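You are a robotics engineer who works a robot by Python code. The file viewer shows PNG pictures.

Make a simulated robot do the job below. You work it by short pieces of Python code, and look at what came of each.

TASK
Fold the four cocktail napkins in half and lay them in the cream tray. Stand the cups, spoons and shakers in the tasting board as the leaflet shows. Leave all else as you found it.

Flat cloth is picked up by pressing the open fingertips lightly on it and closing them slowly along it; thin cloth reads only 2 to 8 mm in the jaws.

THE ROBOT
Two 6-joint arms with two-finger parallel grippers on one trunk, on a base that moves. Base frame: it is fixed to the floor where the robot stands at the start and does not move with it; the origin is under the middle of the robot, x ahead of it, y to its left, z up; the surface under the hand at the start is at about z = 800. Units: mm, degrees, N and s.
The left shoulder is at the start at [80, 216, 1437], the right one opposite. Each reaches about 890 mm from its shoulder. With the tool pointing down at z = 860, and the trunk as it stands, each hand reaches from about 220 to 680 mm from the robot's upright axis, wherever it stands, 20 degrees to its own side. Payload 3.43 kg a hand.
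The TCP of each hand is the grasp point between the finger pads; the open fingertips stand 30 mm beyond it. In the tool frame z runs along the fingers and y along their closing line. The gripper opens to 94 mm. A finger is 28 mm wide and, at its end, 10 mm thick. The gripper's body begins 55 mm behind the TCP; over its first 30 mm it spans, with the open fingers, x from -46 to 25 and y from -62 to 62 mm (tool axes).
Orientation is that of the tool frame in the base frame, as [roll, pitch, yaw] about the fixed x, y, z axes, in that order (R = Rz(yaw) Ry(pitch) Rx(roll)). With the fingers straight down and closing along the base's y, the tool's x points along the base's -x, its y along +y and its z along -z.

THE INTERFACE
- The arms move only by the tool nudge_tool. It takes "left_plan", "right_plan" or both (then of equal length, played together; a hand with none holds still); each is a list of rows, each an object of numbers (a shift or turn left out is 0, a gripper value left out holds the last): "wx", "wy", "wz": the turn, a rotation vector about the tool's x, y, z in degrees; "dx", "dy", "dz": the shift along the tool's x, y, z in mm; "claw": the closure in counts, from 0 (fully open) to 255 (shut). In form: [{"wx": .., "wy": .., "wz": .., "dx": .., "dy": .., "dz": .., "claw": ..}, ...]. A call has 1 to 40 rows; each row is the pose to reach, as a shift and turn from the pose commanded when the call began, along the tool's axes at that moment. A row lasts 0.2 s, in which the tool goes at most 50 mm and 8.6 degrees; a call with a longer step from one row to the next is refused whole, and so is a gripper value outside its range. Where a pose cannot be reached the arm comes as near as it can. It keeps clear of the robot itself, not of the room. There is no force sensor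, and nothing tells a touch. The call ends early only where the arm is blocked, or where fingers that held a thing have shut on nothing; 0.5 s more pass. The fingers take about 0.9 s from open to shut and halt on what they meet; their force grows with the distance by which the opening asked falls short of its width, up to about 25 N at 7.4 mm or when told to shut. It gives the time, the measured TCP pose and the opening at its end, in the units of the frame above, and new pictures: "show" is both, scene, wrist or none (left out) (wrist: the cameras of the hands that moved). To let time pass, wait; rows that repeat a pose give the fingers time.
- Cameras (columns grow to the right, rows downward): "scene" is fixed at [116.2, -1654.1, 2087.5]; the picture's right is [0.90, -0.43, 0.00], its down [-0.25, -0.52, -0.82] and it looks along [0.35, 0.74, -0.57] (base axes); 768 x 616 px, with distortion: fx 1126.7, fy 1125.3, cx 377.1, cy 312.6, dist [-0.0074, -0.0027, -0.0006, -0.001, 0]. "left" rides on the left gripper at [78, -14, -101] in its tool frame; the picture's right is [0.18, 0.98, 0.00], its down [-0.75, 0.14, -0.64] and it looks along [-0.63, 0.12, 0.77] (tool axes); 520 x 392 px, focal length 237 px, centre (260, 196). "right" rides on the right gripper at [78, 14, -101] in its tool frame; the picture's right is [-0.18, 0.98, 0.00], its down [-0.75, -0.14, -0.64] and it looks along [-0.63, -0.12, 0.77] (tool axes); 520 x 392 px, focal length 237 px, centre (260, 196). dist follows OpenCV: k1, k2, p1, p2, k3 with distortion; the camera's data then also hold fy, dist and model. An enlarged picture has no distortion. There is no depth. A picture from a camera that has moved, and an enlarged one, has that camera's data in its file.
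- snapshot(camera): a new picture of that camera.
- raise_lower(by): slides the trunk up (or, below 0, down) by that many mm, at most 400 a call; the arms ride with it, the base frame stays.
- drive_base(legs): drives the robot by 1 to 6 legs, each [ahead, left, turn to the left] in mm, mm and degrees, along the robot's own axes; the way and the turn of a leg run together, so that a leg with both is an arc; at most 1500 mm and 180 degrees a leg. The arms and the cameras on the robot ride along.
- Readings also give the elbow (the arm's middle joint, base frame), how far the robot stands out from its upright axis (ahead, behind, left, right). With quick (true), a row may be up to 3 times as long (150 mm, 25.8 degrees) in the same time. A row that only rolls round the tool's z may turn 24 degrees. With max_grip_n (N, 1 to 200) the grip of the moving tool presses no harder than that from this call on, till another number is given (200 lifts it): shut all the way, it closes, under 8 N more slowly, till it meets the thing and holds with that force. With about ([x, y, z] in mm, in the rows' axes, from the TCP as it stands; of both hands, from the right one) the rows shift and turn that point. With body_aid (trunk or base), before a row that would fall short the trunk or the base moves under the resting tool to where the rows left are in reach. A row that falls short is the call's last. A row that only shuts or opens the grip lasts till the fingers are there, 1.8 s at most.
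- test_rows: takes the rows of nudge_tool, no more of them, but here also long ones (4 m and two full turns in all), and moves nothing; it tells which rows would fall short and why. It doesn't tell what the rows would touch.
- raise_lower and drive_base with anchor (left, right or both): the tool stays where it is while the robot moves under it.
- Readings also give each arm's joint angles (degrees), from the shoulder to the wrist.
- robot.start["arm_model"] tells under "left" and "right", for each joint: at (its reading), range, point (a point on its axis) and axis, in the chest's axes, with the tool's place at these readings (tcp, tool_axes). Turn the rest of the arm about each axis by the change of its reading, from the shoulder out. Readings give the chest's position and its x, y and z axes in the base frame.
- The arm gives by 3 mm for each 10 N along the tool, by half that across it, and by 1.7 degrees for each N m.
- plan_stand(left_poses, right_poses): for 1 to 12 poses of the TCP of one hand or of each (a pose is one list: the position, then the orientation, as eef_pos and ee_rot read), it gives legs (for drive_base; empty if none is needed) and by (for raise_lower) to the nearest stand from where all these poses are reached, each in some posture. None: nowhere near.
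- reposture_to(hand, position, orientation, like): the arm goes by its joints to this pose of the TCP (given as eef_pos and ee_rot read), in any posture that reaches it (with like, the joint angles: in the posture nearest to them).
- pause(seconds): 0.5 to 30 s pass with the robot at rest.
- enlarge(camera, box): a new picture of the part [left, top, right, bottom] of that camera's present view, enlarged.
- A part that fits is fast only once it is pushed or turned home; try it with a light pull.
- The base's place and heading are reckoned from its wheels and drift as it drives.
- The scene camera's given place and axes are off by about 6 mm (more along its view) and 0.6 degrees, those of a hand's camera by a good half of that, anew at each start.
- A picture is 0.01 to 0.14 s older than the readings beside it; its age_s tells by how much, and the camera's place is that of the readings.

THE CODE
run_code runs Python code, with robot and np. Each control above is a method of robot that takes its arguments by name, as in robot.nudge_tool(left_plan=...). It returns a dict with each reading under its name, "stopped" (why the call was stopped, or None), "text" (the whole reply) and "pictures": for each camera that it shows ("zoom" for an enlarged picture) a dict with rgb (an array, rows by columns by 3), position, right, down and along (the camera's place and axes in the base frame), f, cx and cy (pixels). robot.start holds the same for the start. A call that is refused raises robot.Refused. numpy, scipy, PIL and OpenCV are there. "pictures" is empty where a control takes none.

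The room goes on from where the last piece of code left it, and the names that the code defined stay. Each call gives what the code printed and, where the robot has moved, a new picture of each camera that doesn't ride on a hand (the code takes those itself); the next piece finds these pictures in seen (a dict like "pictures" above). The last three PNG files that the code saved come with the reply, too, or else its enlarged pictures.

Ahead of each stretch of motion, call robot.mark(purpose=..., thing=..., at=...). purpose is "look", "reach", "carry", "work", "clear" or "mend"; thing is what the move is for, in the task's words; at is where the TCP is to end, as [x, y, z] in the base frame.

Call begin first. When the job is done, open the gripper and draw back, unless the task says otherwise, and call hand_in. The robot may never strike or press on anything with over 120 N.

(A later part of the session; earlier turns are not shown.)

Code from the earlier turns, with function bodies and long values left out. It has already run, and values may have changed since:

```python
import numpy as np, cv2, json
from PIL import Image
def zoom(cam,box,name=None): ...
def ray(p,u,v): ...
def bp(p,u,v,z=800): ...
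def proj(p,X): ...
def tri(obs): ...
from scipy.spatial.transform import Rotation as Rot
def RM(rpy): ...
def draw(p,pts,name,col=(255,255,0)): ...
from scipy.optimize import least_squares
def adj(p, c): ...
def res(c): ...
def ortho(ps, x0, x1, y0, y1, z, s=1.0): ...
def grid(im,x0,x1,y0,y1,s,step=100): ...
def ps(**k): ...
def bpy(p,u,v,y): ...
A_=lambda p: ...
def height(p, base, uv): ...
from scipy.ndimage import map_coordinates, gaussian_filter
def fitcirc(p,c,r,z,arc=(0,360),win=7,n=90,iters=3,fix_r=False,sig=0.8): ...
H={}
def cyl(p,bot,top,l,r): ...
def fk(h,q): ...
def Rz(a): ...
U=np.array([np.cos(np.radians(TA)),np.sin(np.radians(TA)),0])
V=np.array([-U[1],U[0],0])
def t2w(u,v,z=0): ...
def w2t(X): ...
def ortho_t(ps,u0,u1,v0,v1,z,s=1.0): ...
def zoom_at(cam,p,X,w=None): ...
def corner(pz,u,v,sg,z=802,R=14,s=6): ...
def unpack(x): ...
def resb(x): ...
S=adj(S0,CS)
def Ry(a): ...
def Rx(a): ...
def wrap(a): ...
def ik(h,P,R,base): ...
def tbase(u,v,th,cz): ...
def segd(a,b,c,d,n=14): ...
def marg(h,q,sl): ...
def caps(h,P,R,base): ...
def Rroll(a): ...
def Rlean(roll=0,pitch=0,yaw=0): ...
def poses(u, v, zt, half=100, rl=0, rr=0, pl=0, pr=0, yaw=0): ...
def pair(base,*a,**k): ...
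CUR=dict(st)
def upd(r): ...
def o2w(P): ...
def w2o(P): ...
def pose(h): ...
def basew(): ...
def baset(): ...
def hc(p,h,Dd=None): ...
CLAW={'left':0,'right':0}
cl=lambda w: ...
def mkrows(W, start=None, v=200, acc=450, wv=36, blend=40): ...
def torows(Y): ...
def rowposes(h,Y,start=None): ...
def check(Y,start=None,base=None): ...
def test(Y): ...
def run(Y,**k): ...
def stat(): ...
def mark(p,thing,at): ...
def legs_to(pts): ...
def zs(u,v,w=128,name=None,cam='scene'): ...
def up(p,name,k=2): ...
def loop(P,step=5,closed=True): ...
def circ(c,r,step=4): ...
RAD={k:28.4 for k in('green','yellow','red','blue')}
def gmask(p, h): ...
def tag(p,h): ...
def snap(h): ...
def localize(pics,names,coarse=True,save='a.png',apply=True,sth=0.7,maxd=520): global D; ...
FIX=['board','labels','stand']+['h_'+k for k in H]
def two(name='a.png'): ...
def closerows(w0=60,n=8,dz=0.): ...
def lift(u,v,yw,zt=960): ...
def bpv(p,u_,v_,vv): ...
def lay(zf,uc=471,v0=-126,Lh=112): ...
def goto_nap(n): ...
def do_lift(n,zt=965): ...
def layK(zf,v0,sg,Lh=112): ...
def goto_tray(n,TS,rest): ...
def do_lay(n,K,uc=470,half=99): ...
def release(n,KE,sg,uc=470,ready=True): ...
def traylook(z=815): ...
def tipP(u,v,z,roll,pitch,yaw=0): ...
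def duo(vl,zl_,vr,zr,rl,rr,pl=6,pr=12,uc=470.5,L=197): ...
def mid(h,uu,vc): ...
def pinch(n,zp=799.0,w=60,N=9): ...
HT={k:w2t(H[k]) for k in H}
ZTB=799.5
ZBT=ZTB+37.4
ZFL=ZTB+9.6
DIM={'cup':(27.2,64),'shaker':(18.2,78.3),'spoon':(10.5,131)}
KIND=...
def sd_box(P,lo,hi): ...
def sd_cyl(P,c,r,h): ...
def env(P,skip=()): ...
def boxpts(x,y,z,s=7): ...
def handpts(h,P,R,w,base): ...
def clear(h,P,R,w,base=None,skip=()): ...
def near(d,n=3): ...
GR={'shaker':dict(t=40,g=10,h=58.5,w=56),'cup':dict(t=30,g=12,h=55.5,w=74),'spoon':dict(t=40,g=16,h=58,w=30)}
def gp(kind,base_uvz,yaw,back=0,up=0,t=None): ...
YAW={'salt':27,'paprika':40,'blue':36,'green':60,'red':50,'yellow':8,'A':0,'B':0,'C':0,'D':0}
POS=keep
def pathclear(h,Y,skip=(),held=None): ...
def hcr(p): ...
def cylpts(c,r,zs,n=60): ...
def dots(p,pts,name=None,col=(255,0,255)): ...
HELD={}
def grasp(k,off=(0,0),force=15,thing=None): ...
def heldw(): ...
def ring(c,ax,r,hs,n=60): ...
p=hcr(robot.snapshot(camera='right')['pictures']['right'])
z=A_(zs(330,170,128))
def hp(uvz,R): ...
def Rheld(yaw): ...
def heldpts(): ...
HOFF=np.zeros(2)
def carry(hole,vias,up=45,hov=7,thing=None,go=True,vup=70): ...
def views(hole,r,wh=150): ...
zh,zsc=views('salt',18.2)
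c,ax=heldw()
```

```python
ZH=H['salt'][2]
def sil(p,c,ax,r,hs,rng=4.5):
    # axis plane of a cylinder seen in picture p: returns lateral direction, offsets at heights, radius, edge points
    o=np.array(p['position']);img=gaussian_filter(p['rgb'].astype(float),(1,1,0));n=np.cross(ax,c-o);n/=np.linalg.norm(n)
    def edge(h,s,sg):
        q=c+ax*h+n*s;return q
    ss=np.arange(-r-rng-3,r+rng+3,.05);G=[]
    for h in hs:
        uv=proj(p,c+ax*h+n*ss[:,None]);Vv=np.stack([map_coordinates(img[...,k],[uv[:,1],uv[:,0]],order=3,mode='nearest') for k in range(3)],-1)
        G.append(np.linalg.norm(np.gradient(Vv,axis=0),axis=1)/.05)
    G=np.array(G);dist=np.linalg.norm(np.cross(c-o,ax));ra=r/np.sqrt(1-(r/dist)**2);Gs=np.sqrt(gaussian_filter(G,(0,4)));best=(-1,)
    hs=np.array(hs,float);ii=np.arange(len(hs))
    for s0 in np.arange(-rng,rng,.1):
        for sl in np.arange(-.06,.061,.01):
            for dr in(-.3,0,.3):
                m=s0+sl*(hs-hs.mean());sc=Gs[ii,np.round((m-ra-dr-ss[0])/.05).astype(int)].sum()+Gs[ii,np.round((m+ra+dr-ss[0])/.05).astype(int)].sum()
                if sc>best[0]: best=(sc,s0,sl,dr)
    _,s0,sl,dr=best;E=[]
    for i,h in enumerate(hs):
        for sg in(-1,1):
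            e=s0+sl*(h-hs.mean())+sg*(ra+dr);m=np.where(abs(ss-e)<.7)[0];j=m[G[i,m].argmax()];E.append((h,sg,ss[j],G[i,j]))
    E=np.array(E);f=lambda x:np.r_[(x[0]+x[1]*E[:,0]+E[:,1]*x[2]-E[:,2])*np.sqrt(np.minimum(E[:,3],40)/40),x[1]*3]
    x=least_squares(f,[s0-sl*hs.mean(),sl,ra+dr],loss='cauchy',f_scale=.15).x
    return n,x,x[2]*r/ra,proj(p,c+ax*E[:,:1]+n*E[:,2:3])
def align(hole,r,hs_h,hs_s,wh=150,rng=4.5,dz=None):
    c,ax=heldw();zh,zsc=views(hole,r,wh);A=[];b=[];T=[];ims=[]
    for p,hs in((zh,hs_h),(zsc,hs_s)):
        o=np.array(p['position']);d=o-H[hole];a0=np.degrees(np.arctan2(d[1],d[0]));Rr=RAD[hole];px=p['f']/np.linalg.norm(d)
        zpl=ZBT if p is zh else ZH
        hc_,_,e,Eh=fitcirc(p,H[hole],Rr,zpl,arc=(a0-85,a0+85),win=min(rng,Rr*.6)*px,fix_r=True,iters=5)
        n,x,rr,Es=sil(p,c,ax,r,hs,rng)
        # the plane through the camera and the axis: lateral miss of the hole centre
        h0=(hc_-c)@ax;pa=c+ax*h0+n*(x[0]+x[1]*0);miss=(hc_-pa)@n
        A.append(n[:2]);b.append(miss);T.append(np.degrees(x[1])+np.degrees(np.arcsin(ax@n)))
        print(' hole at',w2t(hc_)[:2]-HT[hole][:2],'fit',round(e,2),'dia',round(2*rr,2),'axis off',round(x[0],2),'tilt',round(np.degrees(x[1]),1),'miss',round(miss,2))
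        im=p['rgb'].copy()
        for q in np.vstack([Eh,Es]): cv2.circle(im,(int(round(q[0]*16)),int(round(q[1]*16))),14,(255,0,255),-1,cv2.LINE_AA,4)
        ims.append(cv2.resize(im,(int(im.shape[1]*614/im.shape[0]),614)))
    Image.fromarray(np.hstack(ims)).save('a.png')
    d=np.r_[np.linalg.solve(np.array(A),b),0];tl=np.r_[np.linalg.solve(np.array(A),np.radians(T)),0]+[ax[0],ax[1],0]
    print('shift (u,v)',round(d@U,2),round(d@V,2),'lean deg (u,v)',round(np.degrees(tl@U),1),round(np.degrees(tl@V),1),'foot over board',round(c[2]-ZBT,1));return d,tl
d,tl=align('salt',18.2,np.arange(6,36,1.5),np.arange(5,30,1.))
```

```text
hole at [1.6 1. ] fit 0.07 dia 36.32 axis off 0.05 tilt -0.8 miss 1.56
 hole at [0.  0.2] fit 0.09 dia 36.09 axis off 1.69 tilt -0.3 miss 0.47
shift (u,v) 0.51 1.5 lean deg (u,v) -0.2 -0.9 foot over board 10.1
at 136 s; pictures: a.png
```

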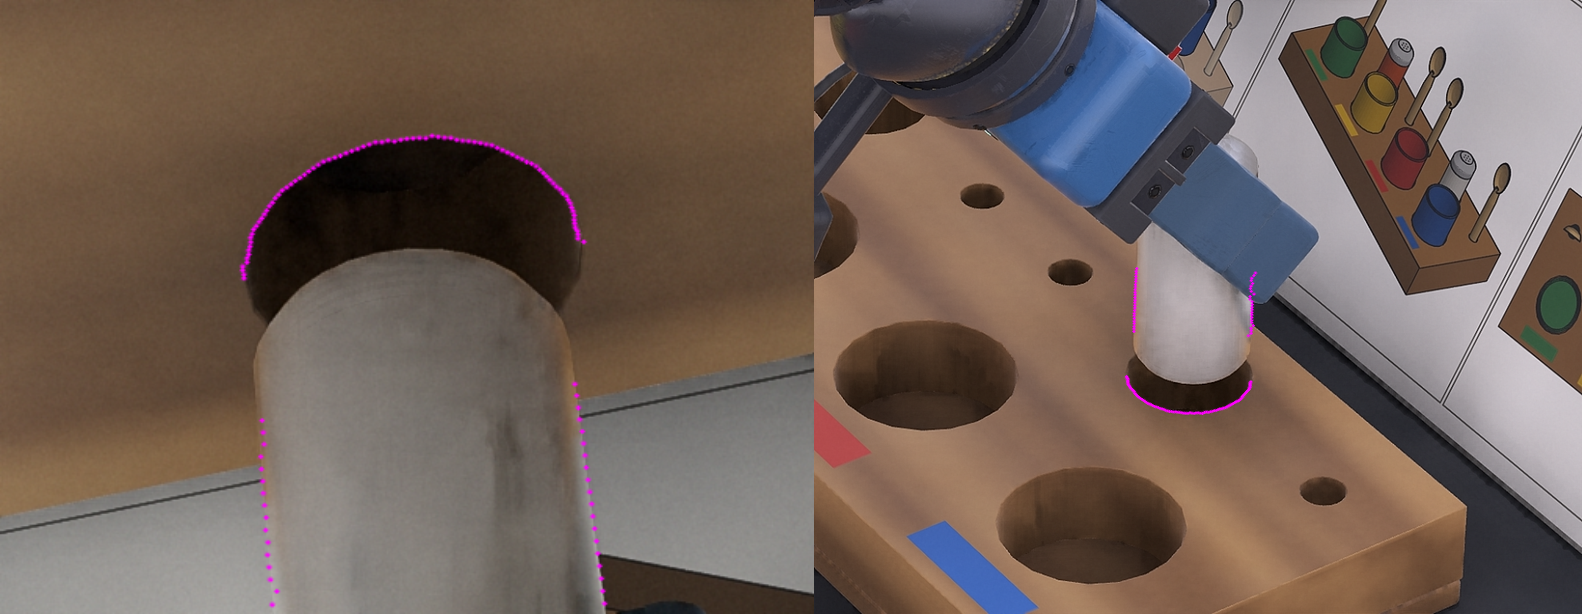

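```python
def insert(hole,d,tl,extra=.6,thing=None,depth=None,vv=32):
    c,ax=heldw();P,R=pose('right');hov=c[2]-ZBT
    rv=np.cross(np.r_[tl[:2],1.],[0,0,1.])*.8;R1=Rot.from_rotvec(rv).as_matrix()@R
    f=lambda dz:(c+d+[0,0,dz]-R1@HELD['b'],R1,0)
    tot=hov+(depth if depth is not None else ZBT-ZFL+extra)
    Y=mkrows({'right':[f(-max(hov-4,1)),f(-hov-5),f(-tot)]} if tot>hov+6 else {'right':[f(-max(hov-4,1)),f(-tot)]},v=[18,20,vv][:3 if tot>hov+6 else 2],blend=1,acc=150)
    mark('carry',thing or HELD['k'],f(-tot)[0]);run(Y);stat();c2,ax2=heldw();print('foot z - floor',round(c2[2]-ZFL,1),'moved',np.round([(c2-c)@U,(c2-c)@V],1))
def look(hole,w=128):
    p=hcr(robot.snapshot(camera='right')['pictures']['right']);zh=zoom_at('right',p,H[hole]+[0,0,15],220);zc=zs(*proj(S,H[hole]+[0,0,25]),w)
    Image.fromarray(np.hstack([cv2.resize(zh['rgb'],(814,614)),zc['rgb']])).save('a.png')
insert('salt',d,tl,thing='salt shaker');look('salt')
```

```text
t 138.2 base [-177.4 -359.4   39.  1285.4] ('left', array([-30.4, 109.6, 947.6]), 59.6) ('right', array([ 451.9, -754.6,  874.9]), 36.9)
foot z - floor 0.1 moved [0.4 2.3]
at 138 s; pictures: scene, a.png
```

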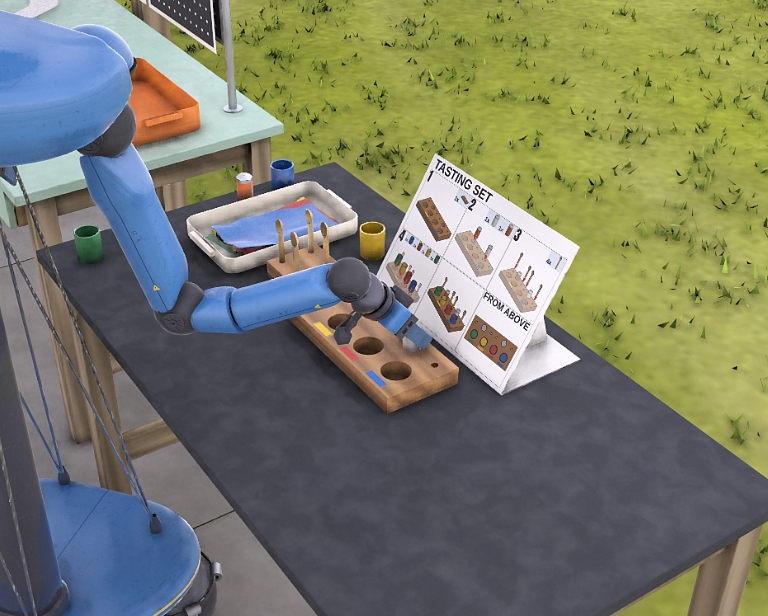

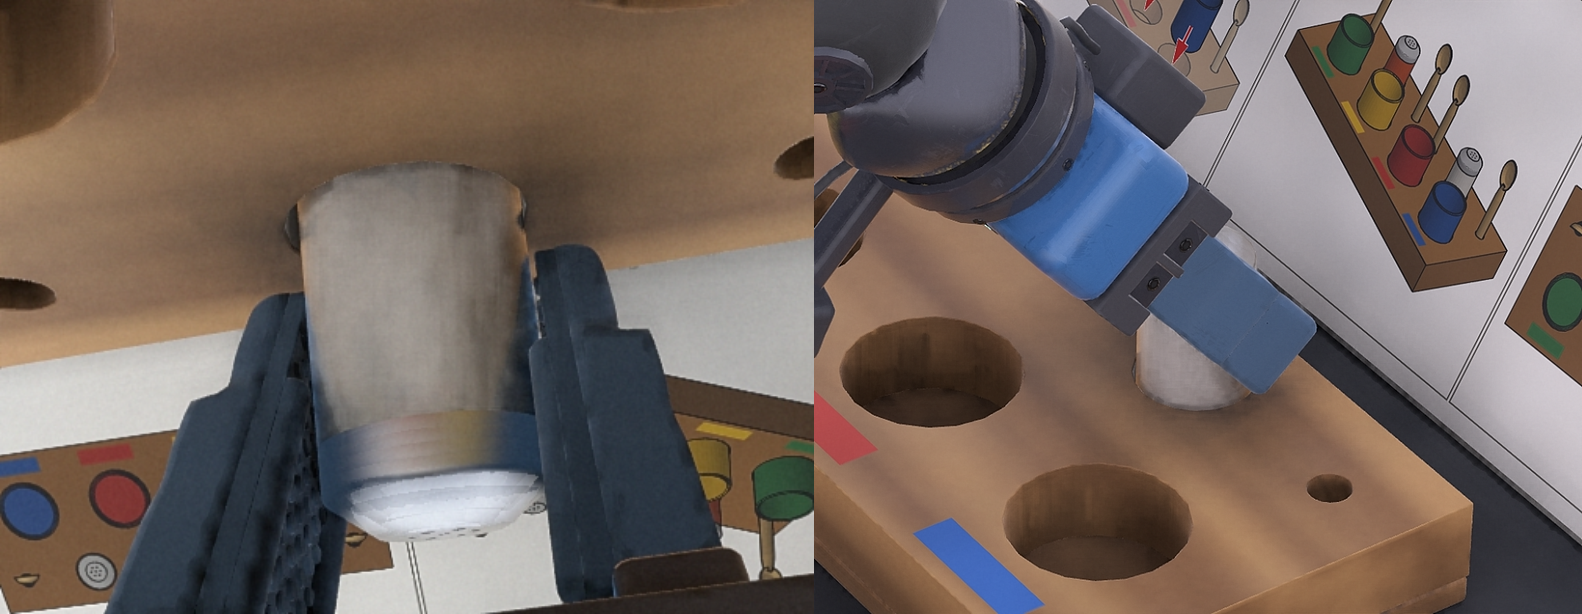

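```python
localize([snap('right')],FIX,coarse=False,save=None)
def leave_to(hole,nxt,vias,wopen,thing,back=70,pre=70,go=True):
    k=HELD['k'];POS[k]=np.r_[HT[hole][:2],ZFL];P,R=pose('right')
    Y0=np.array([[0,0,0,0,0,0,cl(wopen)]]);c0=CLAW['right'];CLAW['right']=cl(wopen)
    W=[(P-back*R[:,2]+[0,0,6],R,wopen)]
    if nxt:
        kd=KIND[nxt];W+=[(t2w(*v[:3]),Rlean(0,v[4],v[3]),GR[kd]['w']) for v in vias]+[(*gp(kd,POS[nxt],YAW[nxt],back=pre),GR[kd]['w'])]
    else: W+=[(t2w(*v[:3]),Rlean(0,v[4],v[3]),v[5]) for v in vias]
    Y=mkrows({'right':W},v=[120]+[225]*(len(W)-1),blend=[22]+[100]*(len(W)-1),acc=380);CLAW['right']=c0
    check(Y);pathclear('right',Y);tx=test(Y)
    if go and 'every row' in tx:
        mark('clear',thing[0],P);run({'right':Y0})
        mark('reach' if nxt else 'clear',thing[1],W[-1][0]);run(Y);stat();HELD.clear()
def prelook(k):
    kd=KIND[k];r,h=DIM[kd];r=6 if kd=='spoon' else r;c=t2w(*POS[k]);p=hcr(robot.snapshot(camera='right')['pictures']['right'])
    z=hcr(zoom_at('right',p,c+[0,0,60 if kd=='spoon' else 35],220));hs=np.arange(33,75,2.) if kd=='spoon' else np.arange(34,58,1.)
    n,x,rr,E=sil(z,c,np.array([0,0,1.]),r,hs,4.5);off=n*(x[0]+x[1]*GR[kd]['h'])
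    im=dots(z,cylpts(c,r,[ZBT,890] if kd=='spoon' else [ZTB,ZTB+64]))
    for q in E: cv2.circle(im,(int(round(q[0])),int(round(q[1]))),1,(0,255,255),-1)
    Image.fromarray(im).resize((1040,784),Image.LANCZOS).save('a.png');print(k,'dia',round(2*rr,1),'off',round(off@U,1),round(off@V,1),'tilt',round(np.degrees(x[1]),1));return np.array([off@U,off@V])
leave_to('salt','paprika',[(385,-470,1005,15,40),(385,-270,990,28,40)],54,('salt shaker','red shaker'))
off=prelook('paprika');zs(410,330,128,'b.png')
```

```text
fix (u,v,deg) [-2.31, -0.78, -0.34] pts [171] med px 0.34
rows 21 margin {'right': 1.0} arm gap 312.6
right [('salt', 7.2), ('board', 12.7), ('B', 24.7), ('A', 24.9), ('paprika', 30.6)]
every row is in reach
t 144.3 base [-177.2 -356.5   38.7 1285.4] ('left', array([-27.5, 111.7, 947.5]), 59.6) ('right', array([435.1, -95.6, 918.1]), 56.8)
paprika dia 35.9 off 0.2 -0.3 tilt -0.6
at 144 s; pictures: scene, a.png, b.png
```

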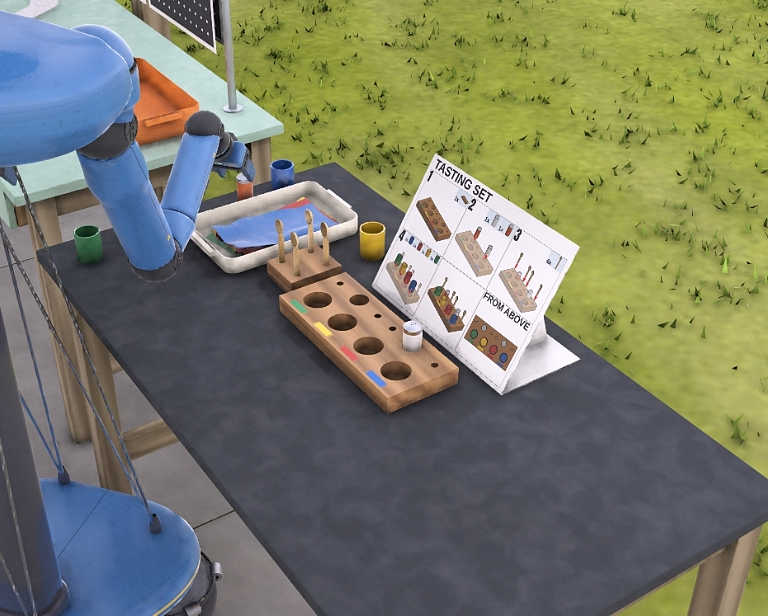

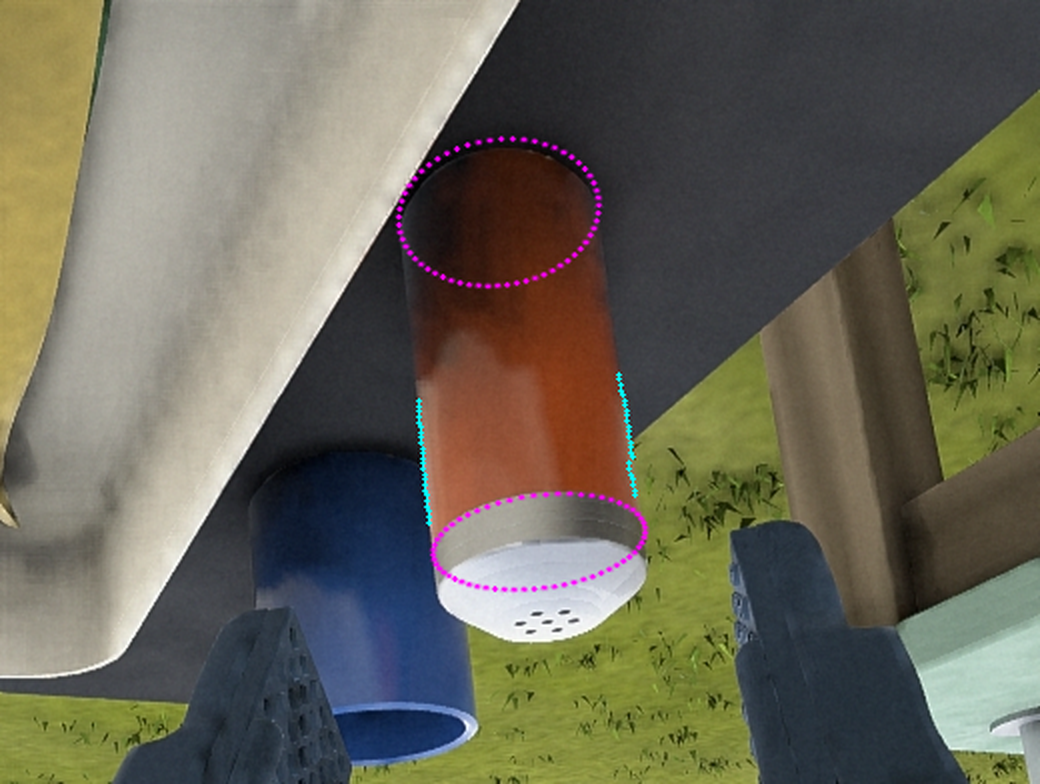

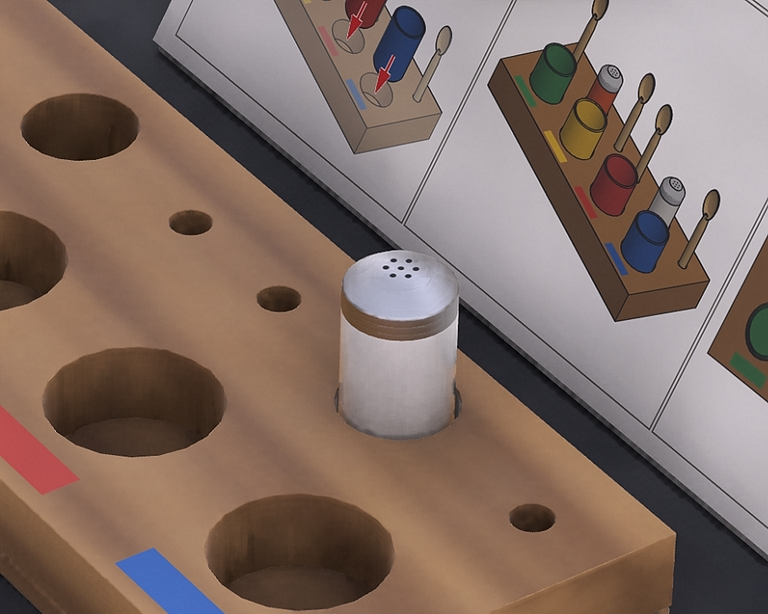

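```python
zoom('right',[0,0,210,160],'b.png')
grasp('paprika',off,thing='red shaker')
zoom('right',[0,0,260,200],'c.png')
```

```text
right [('tray', 7.2), ('paprika', 9.4), ('table', 34.2), ('blue', 44.4), ('red', 118.8)]
t 147.1 base [-177.1 -356.4   38.7 1285.4] ('left', array([-27.5, 111.8, 947.5]), 59.6) ('right', array([469.9, -65.6, 864.9]), 37.8)
{'k': 'paprika', 'b': array([36.9, -0. , 54.4]), 'ax': array([-0.6, -0. , -0.8])}
at 147 s; pictures: scene, b.png, c.png
```

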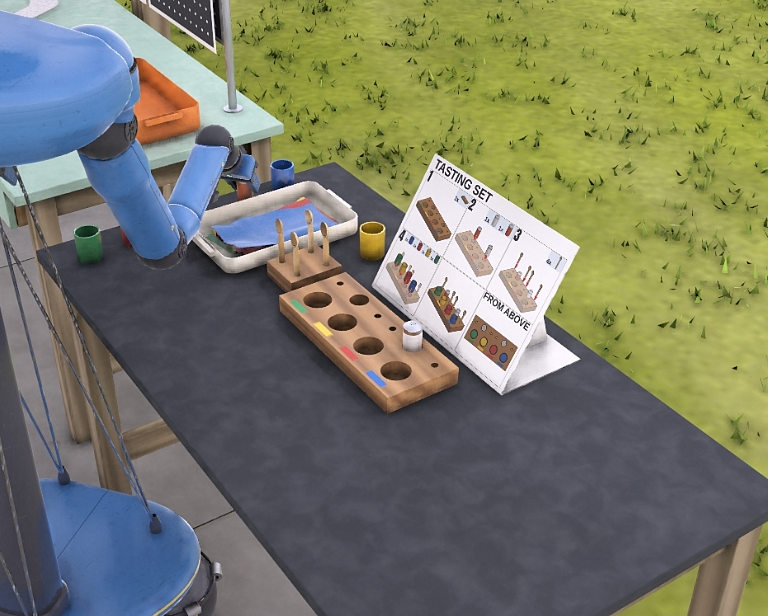

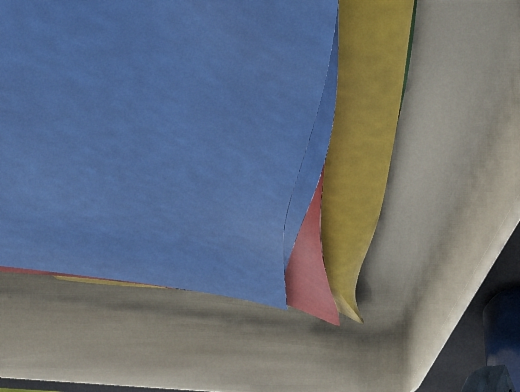

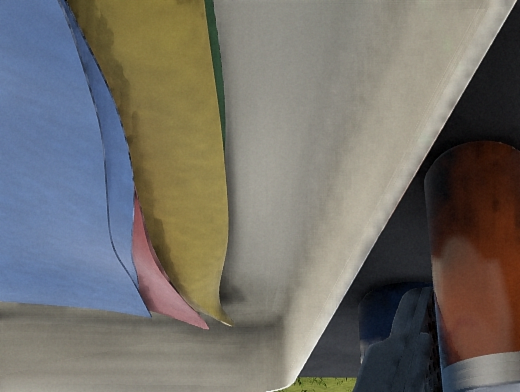

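```python
Y=carry('paprika',[(468,-210,950,28),(458,-410,990,10),(454,-555,965,2)],up=60,thing='red shaker')
d,tl=align('paprika',18.2,np.arange(6,36,1.5),np.arange(5,24,1.))
```

```text
rows 21 margin {'right': 2.7} arm gap 312.9
right [('held-board', 7.0), ('held-table', 9.0), ('tray', 17.6), ('held-tray', 19.4), ('held-C', 38.5)]
every row is in reach
t 152.0 base [-177.1 -356.6   38.7 1285.4] ('left', array([-27.5, 111.6, 947.5]), 59.6) ('right', array([ 449.5, -577.4,  908.4]), 37.8)
 hole at [-0.3 -0.1] fit 0.07 dia 35.07 axis off -0.49 tilt -0.2 miss 0.5
 hole at [-0.1  0. ] fit 0.1 dia 36.17 axis off -0.9 tilt 0.0 miss 2.59
shift (u,v) -2.55 0.83 lean deg (u,v) 0.1 -0.4 foot over board 6.1
at 152 s; pictures: scene, a.png
```

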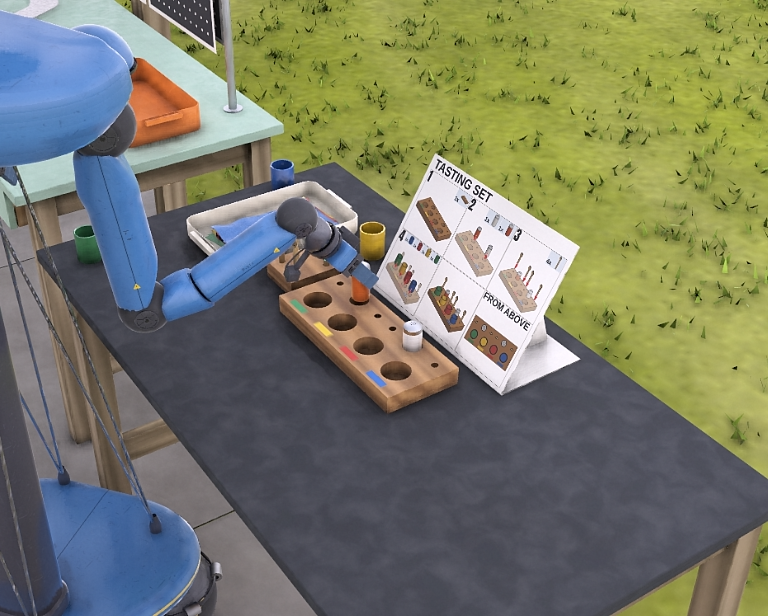

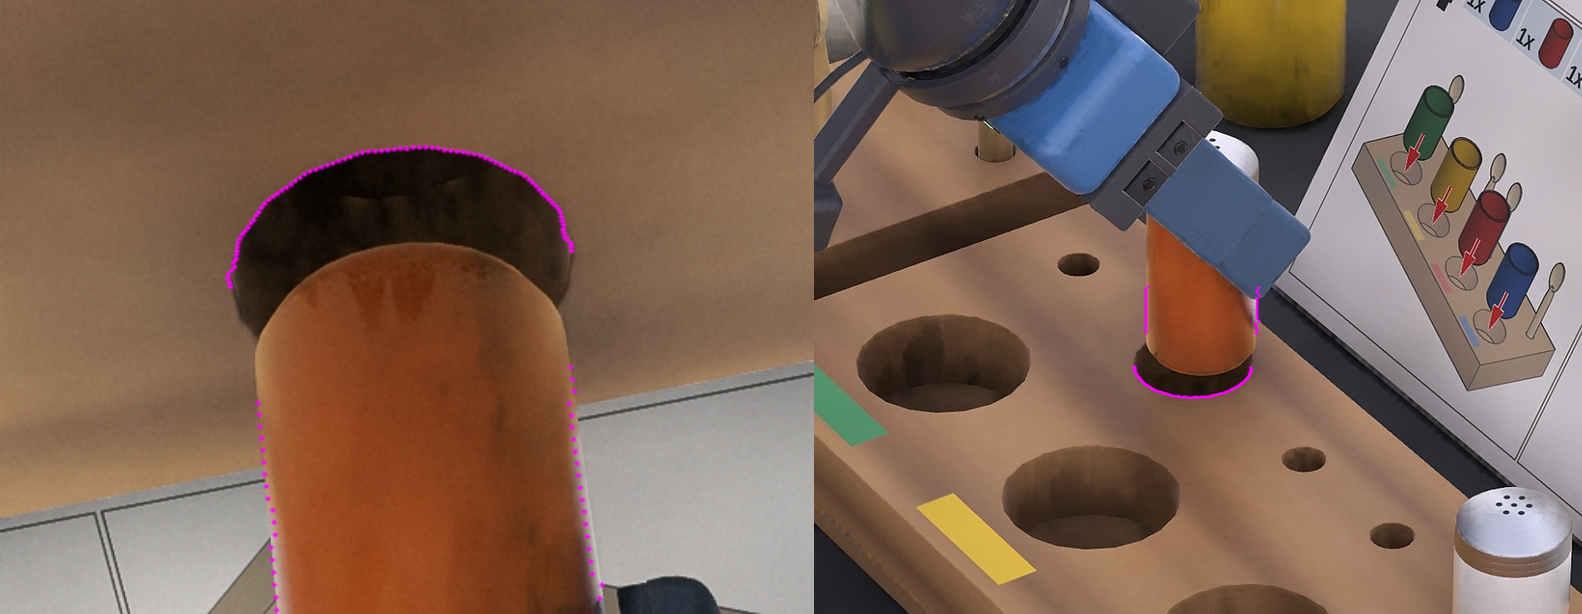

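```python
insert('paprika',-2.8*U+.4*V,tl,thing='red shaker',extra=.9);look('paprika')
```

```text
t 153.9 base [-177.3 -356.5   38.7 1285.4] ('left', array([-27.5, 111.6, 947.6]), 59.6) ('right', array([ 446.9, -576.5,  874.9]), 37.8)
foot z - floor 0.4 moved [-1.9  0.6]
at 154 s; pictures: scene, a.png
```

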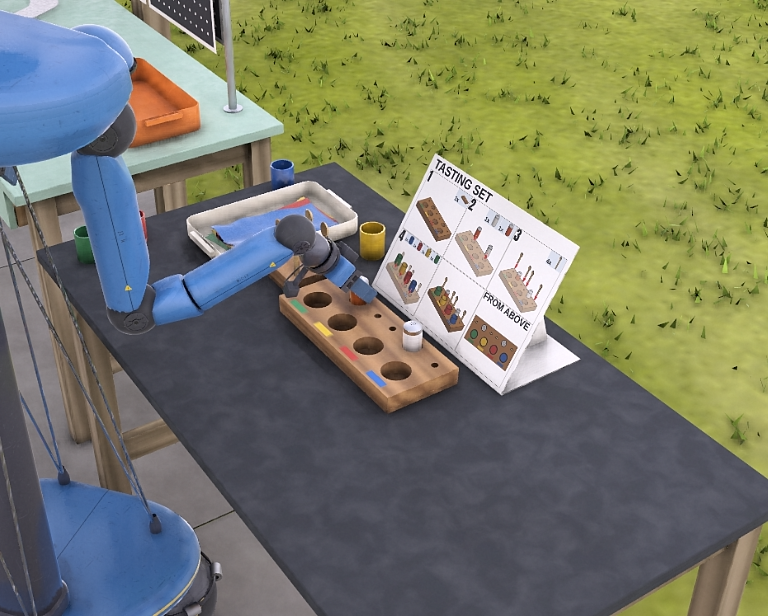

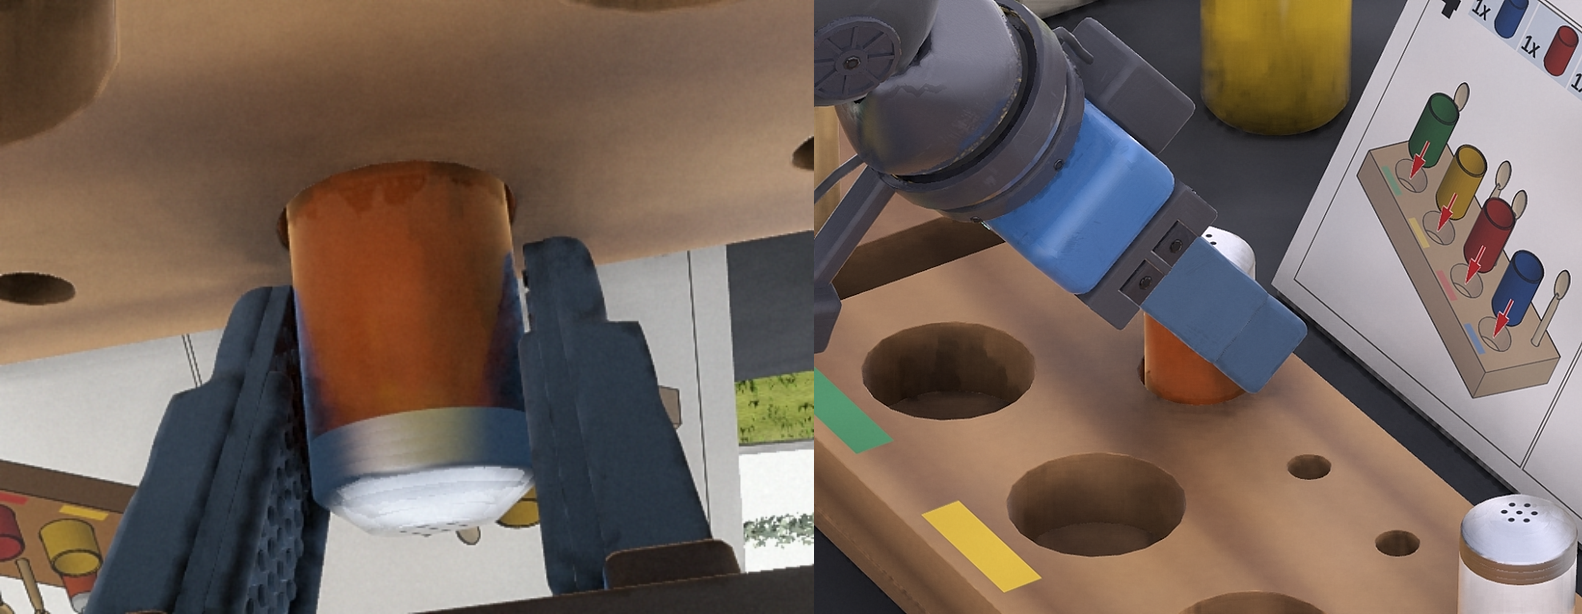

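```python
leave_to('paprika','B',[(350,-525,925,0,40)],54,('red shaker','spoon'),back=55,pre=55)
off=prelook('B');zs(300,250,128,'b.png')
```

```text
rows 9 margin {'right': 3.4} arm gap 245.4
right [('paprika', 8.5), ('B', 8.6), ('board', 12.3), ('A', 28.4), ('table', 49.7)]
right hand would fall short: row 5, 6, 7, 8, 9 (row 5: the arm would meet the robot's body; short by 17.0 mm and 0.0 degrees; another posture of the arm reaches the last pose; with body_aid the robot looks for a place from which the rows are in reach)
Traceback (most recent call last):
  File "code71", line 16, in prelook
    z=hcr(zoom_at('right',p,c+[0,0,60 if kd=='spoon' else 35],220));hs=np.arange(33,75,2.) if kd=='spoon' else np.arange(34,58,1.)
  File "code65", line 3, in hcr
    def hcr(p): return hc(p,'right')
                       ~~^^^^^^^^^^^
  File "code20", line 16, in hc
    q=adj(p,CH[h]);R=Rz(Dd[2])
  File "code6", line 4, in adj
    A=np.stack([p['right'],p['down'],p['along']],1).astype(float)
                ~^^^^^^^^^
TypeError: 'NoneType' object is not subscriptable
at 154 s; pictures: scene
```

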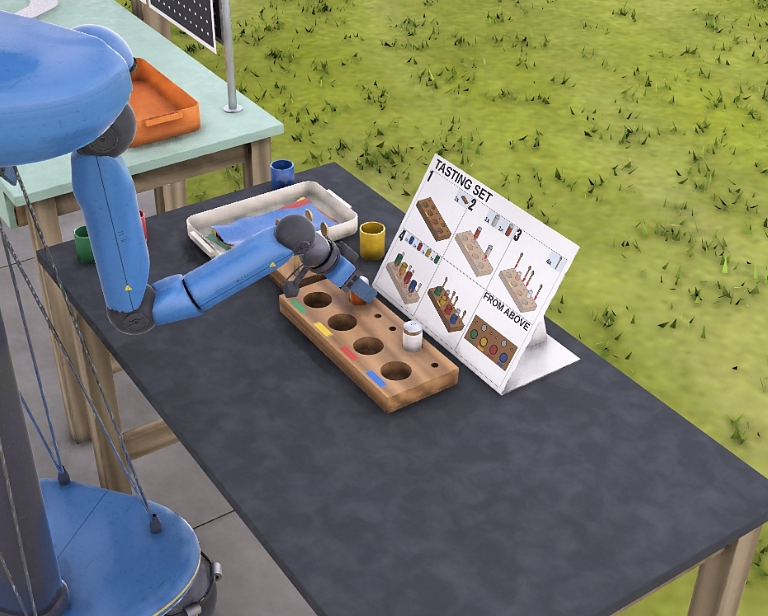

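```python
def tpose(PRs):
    P0,R0_=pose('right');Y=np.array([np.r_[R0_.T@(P-P0),np.degrees(Rot.from_matrix(R0_.T@R).as_rotvec()),255] for P,R in PRs])
    return robot.test_rows(right_plan=torows(Y))['text']
def elb(P,R,b=None):
    b=b or basew();q,sl,el,wr,sh=ik('right',P,R,b);return q,Rz(-b[2])@(el-[b[0],b[1],b[3]])
for v in(-620,-530,-434,-373,-250):
  for z in(880,950):
    lo,hi=250,460
    for i in range(5):
        m=(lo+hi)/2;P,R=t2w(m,v,z),Rlean(0,40,0)
        if 'every' in tpose([(t2w(460,v,z),R),(P,R)]): hi=m
        else: lo=m
    q,e=elb(t2w(hi,v,z),R);print(v,z,'min u',round(hi),q,e)
```

```text
-620 880 min u 355 [ 74.1 -13.6 130.9  22.  -83.4 -31.3] [  66.1 -168.1 -360.8]
-620 950 min u 302 [ 82.5 -14.3 145.6  26.8 -99.  -31.8] [  72.6 -162.4 -360.1]
-530 880 min u 401 [ 51.1 -12.7 130.1   8.1 -78.2 -11.2] [  52.3 -181.8 -361.5]
-530 950 min u 362 [ 53.3 -12.9 144.5   9.4 -92.5 -10.9] [  52.8 -179.6 -361.3]
-434 880 min u 362 [ 27.6 -19.8 135.6  -7.3 -76.5  10.2] [   1.8 -174.9 -353.4]
-434 950 min u 348 [ 26.9 -15.8 146.7  -7.5 -91.6   8.9] [  23.7 -187.2 -358.7]
-373 880 min u 257 [ -5.5 -32.6 143.1 -27.  -80.6  41.4] [ -83.4 -231.2 -325.3]
-373 950 min u 322 [  7.8 -16.2 147.1 -19.3 -94.8  22.9] [  14.9 -206.7 -358.2]
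-250 880 min u 257 [-26.3 -13.9 131.1 -35.9 -96.2  54.2] [  34.  -238.1 -360.5]
-250 950 min u 257 [ -26.3   -7.7  139.9  -37.8 -108.2   45. ] [  69.  -220.8 -363.9]
at 154 s; pictures: scene
```

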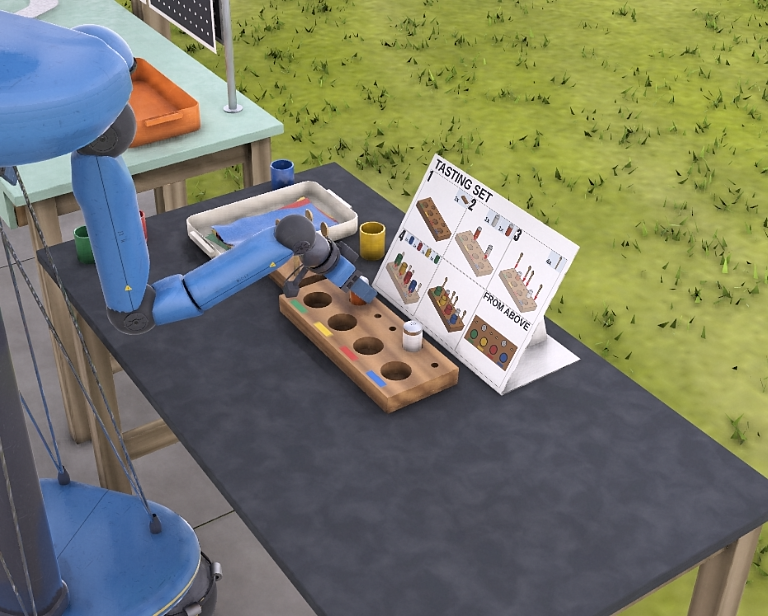

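```python
P,R=pose('right');mark('clear','red shaker',P-50*R[:,2]+[0,0,10])
run({'right':np.array([[0,0,0,0,0,0,cl(54)]])})
Y=mkrows({'right':[(P-40*R[:,2]+[0,0,20],R,54)]},v=120);pathclear('right',Y);t=test(Y)
if 'every' in t:
    run(Y);HELD.clear();b=baset();mark('reach','spoon',pose('right')[0]-55*U+15*V)
    upd(robot.drive_base(legs=legs_to([(b[0]-55,b[1]+15,b[2])])));stat();localize([snap('right')],FIX);stat()
```

```text
right [('paprika', 8.1), ('board', 12.7), ('table', 50.1), ('B', 69.5), ('D', 74.7)]
every row is in reach
t 158.0 base [-233.1 -340.9   38.7 1285.4] ('left', array([-83.5, 126.9, 947.4]), 59.6) ('right', array([ 365.2, -561.2,  925.5]), 53.8)
fix (u,v,deg) [-0.39, -0.18, 0.1] pts [492] med px 0.3
t 158.0 base [-233.8 -342.1   38.8 1285.4] ('left', array([-85.1, 125.9, 947.4]), 59.6) ('right', array([ 364.8, -561.3,  925.5]), 53.8)
at 158 s; pictures: scene, a.png
```

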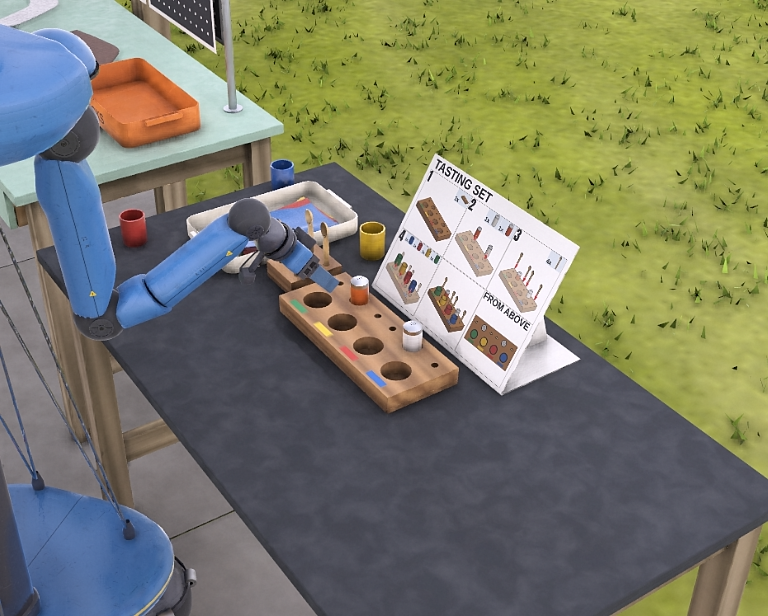

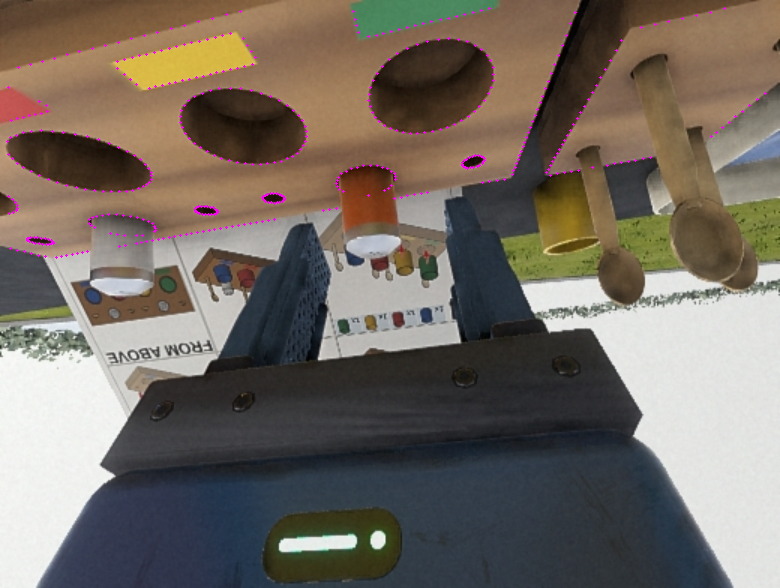

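```python
P,R=gp('spoon',POS['B'],0,back=55)
Y=mkrows({'right':[(t2w(349,-505,923),R,34),(P,R,30)]},v=170,blend=40);check(Y);pathclear('right',Y);t=test(Y)
if 'every' in t:
    mark('reach','spoon',P);run(Y);stat();off=prelook('B');zs(300,250,128,'b.png')
```

```text
rows 6 margin {'right': 11.3} arm gap 290.4
right [('B', 8.8), ('A', 28.4), ('paprika', 49.5), ('board', 53.3), ('stand', 54.3)]
every row is in reach
t 159.5 base [-233.2 -342.6   38.8 1285.4] ('left', array([-84.3, 125.5, 947.5]), 59.6) ('right', array([ 350.3, -433.8,  921. ]), 30.7)
B dia 11.6 off 0.2 1.8 tilt 0.9
at 160 s; pictures: scene, a.png, b.png
```

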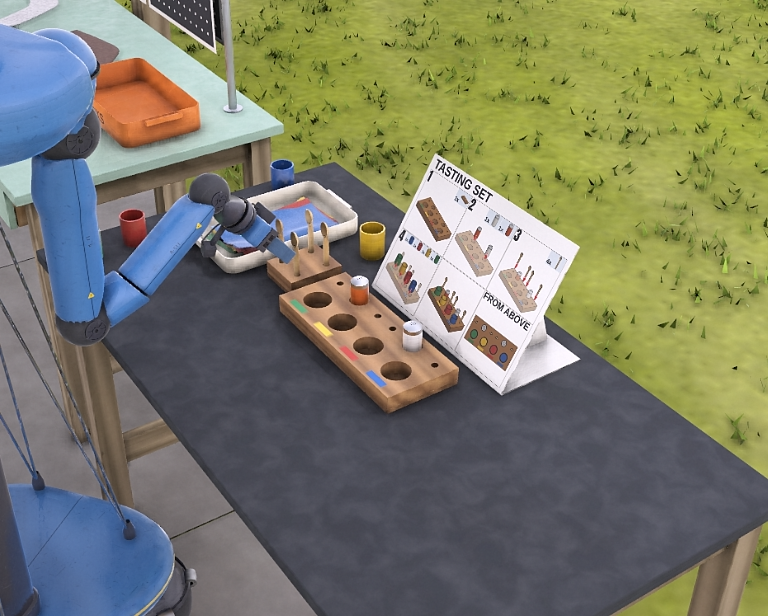

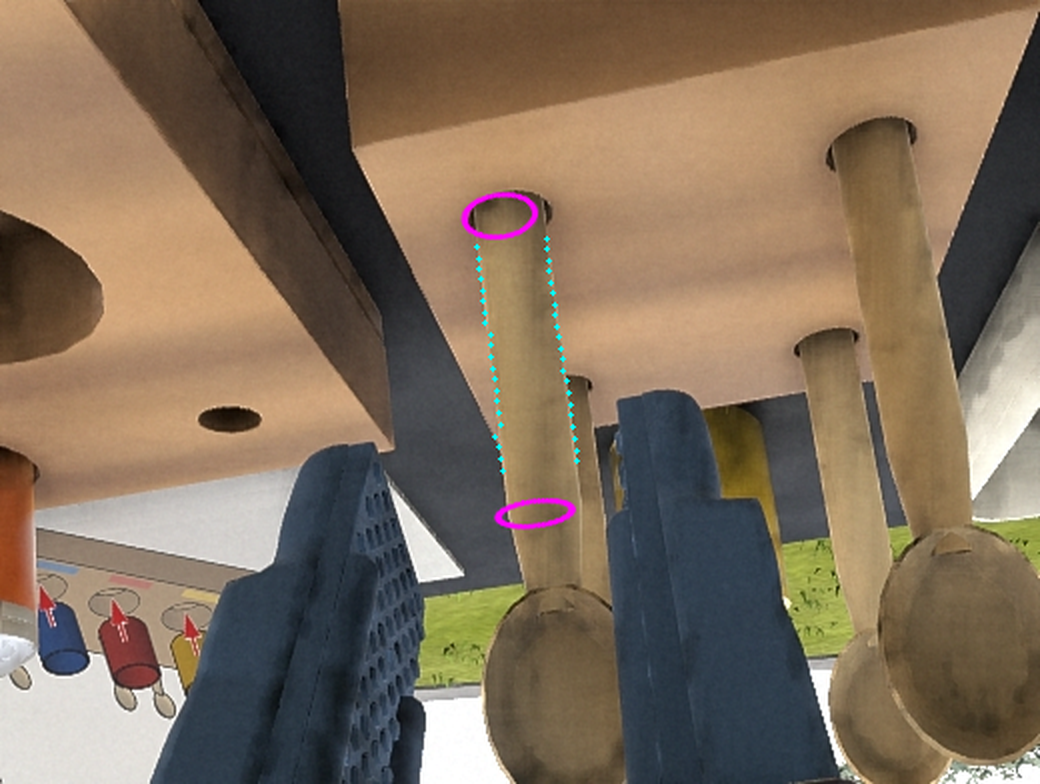

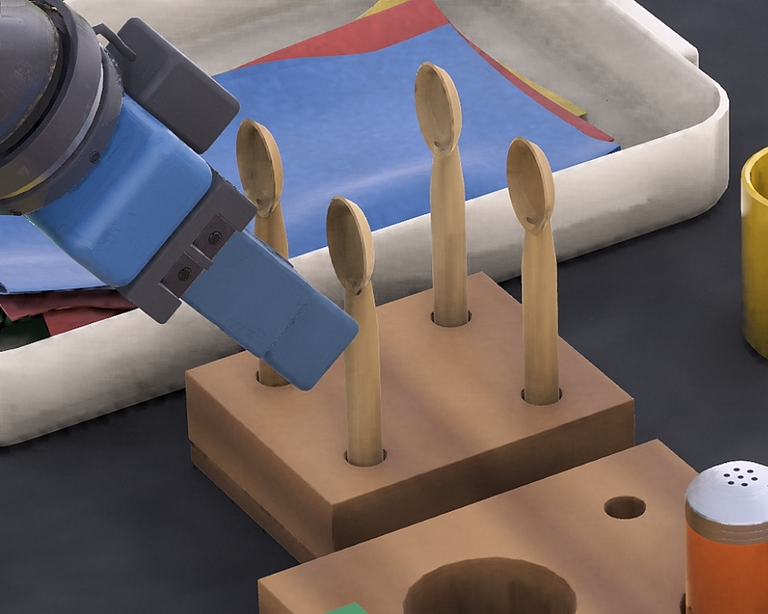

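```python
grasp('B',off,thing='spoon')
p=hcr(robot.snapshot(camera='right')['pictures']['right']);c,ax=heldw();z=hcr(zoom_at('right',p,c+[0,0,65],260));a=dots(z,ring(c,ax,6,[28,58,80],24));z=A_(zs(295,245,128));b=dots(z,ring(c,ax,6,[28,58,80],24))
Image.fromarray(np.hstack([cv2.resize(a,(814,614)),b])).save('a.png')
```

```text
right [('B', 5.4), ('stand', 10.5), ('A', 11.0), ('board', 21.5), ('D', 46.2)]
t 162.0 base [-233.1 -342.6   38.8 1285.4] ('left', array([-84.3, 125.5, 947.5]), 59.6) ('right', array([ 386. , -432.9,  879.9]), 15.2)
{'k': 'B', 'b': array([38.3, -0. , 60.4]), 'ax': array([-0.6,  0. , -0.8])}
at 162 s; pictures: scene, a.png
```

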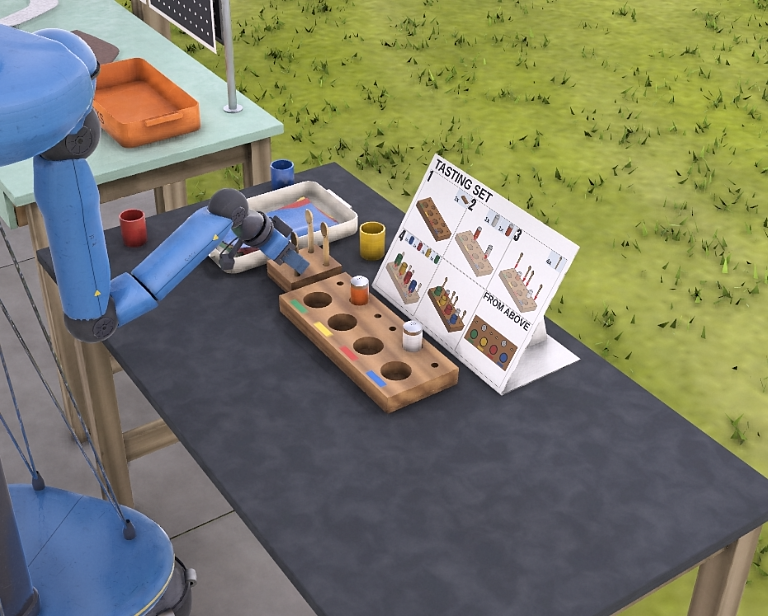

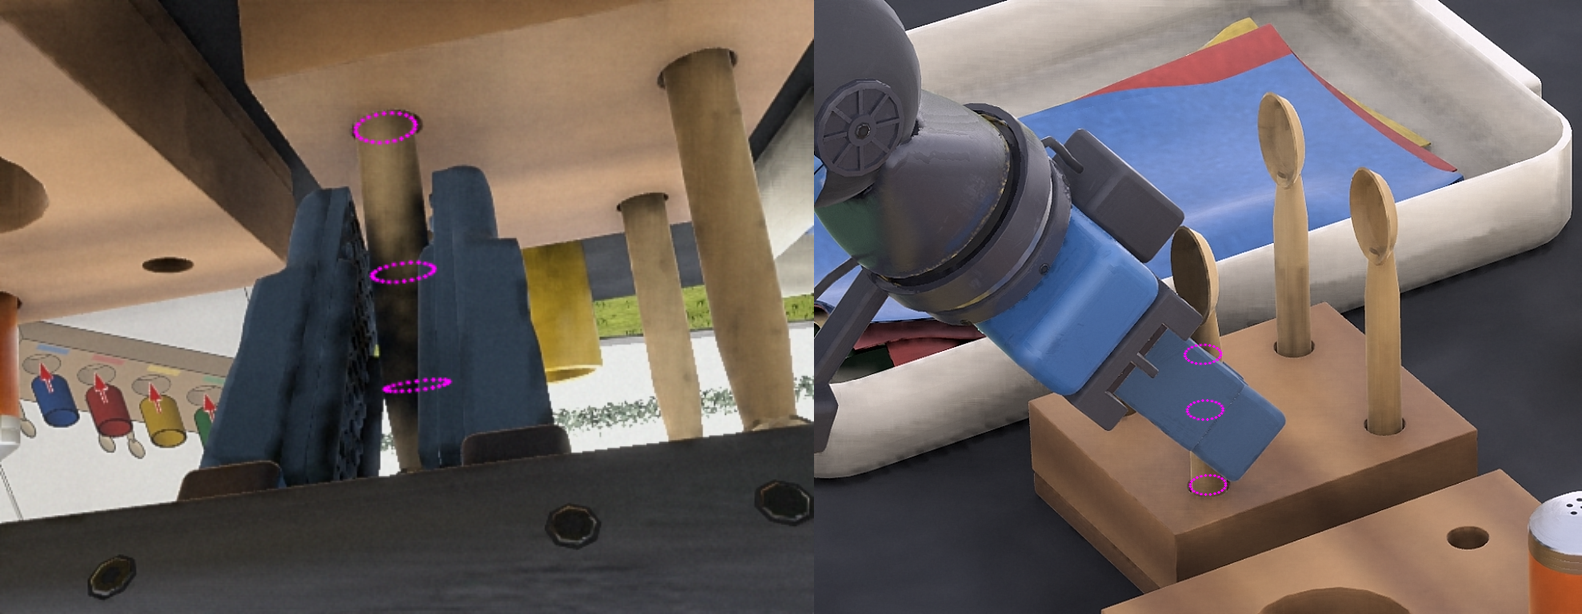

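```python
z=zoom('right',[205,125,315,245]);Image.fromarray(np.clip((z['rgb']/255.)**0.55*255,0,255).astype(np.uint8)).resize((1040,784),Image.LANCZOS).save('a.png');zs(295,252,50,'b.png');print(robot.snapshot(camera='right')['text'])
```

```text
taken
at 162 s; pictures: a.png, b.png
```

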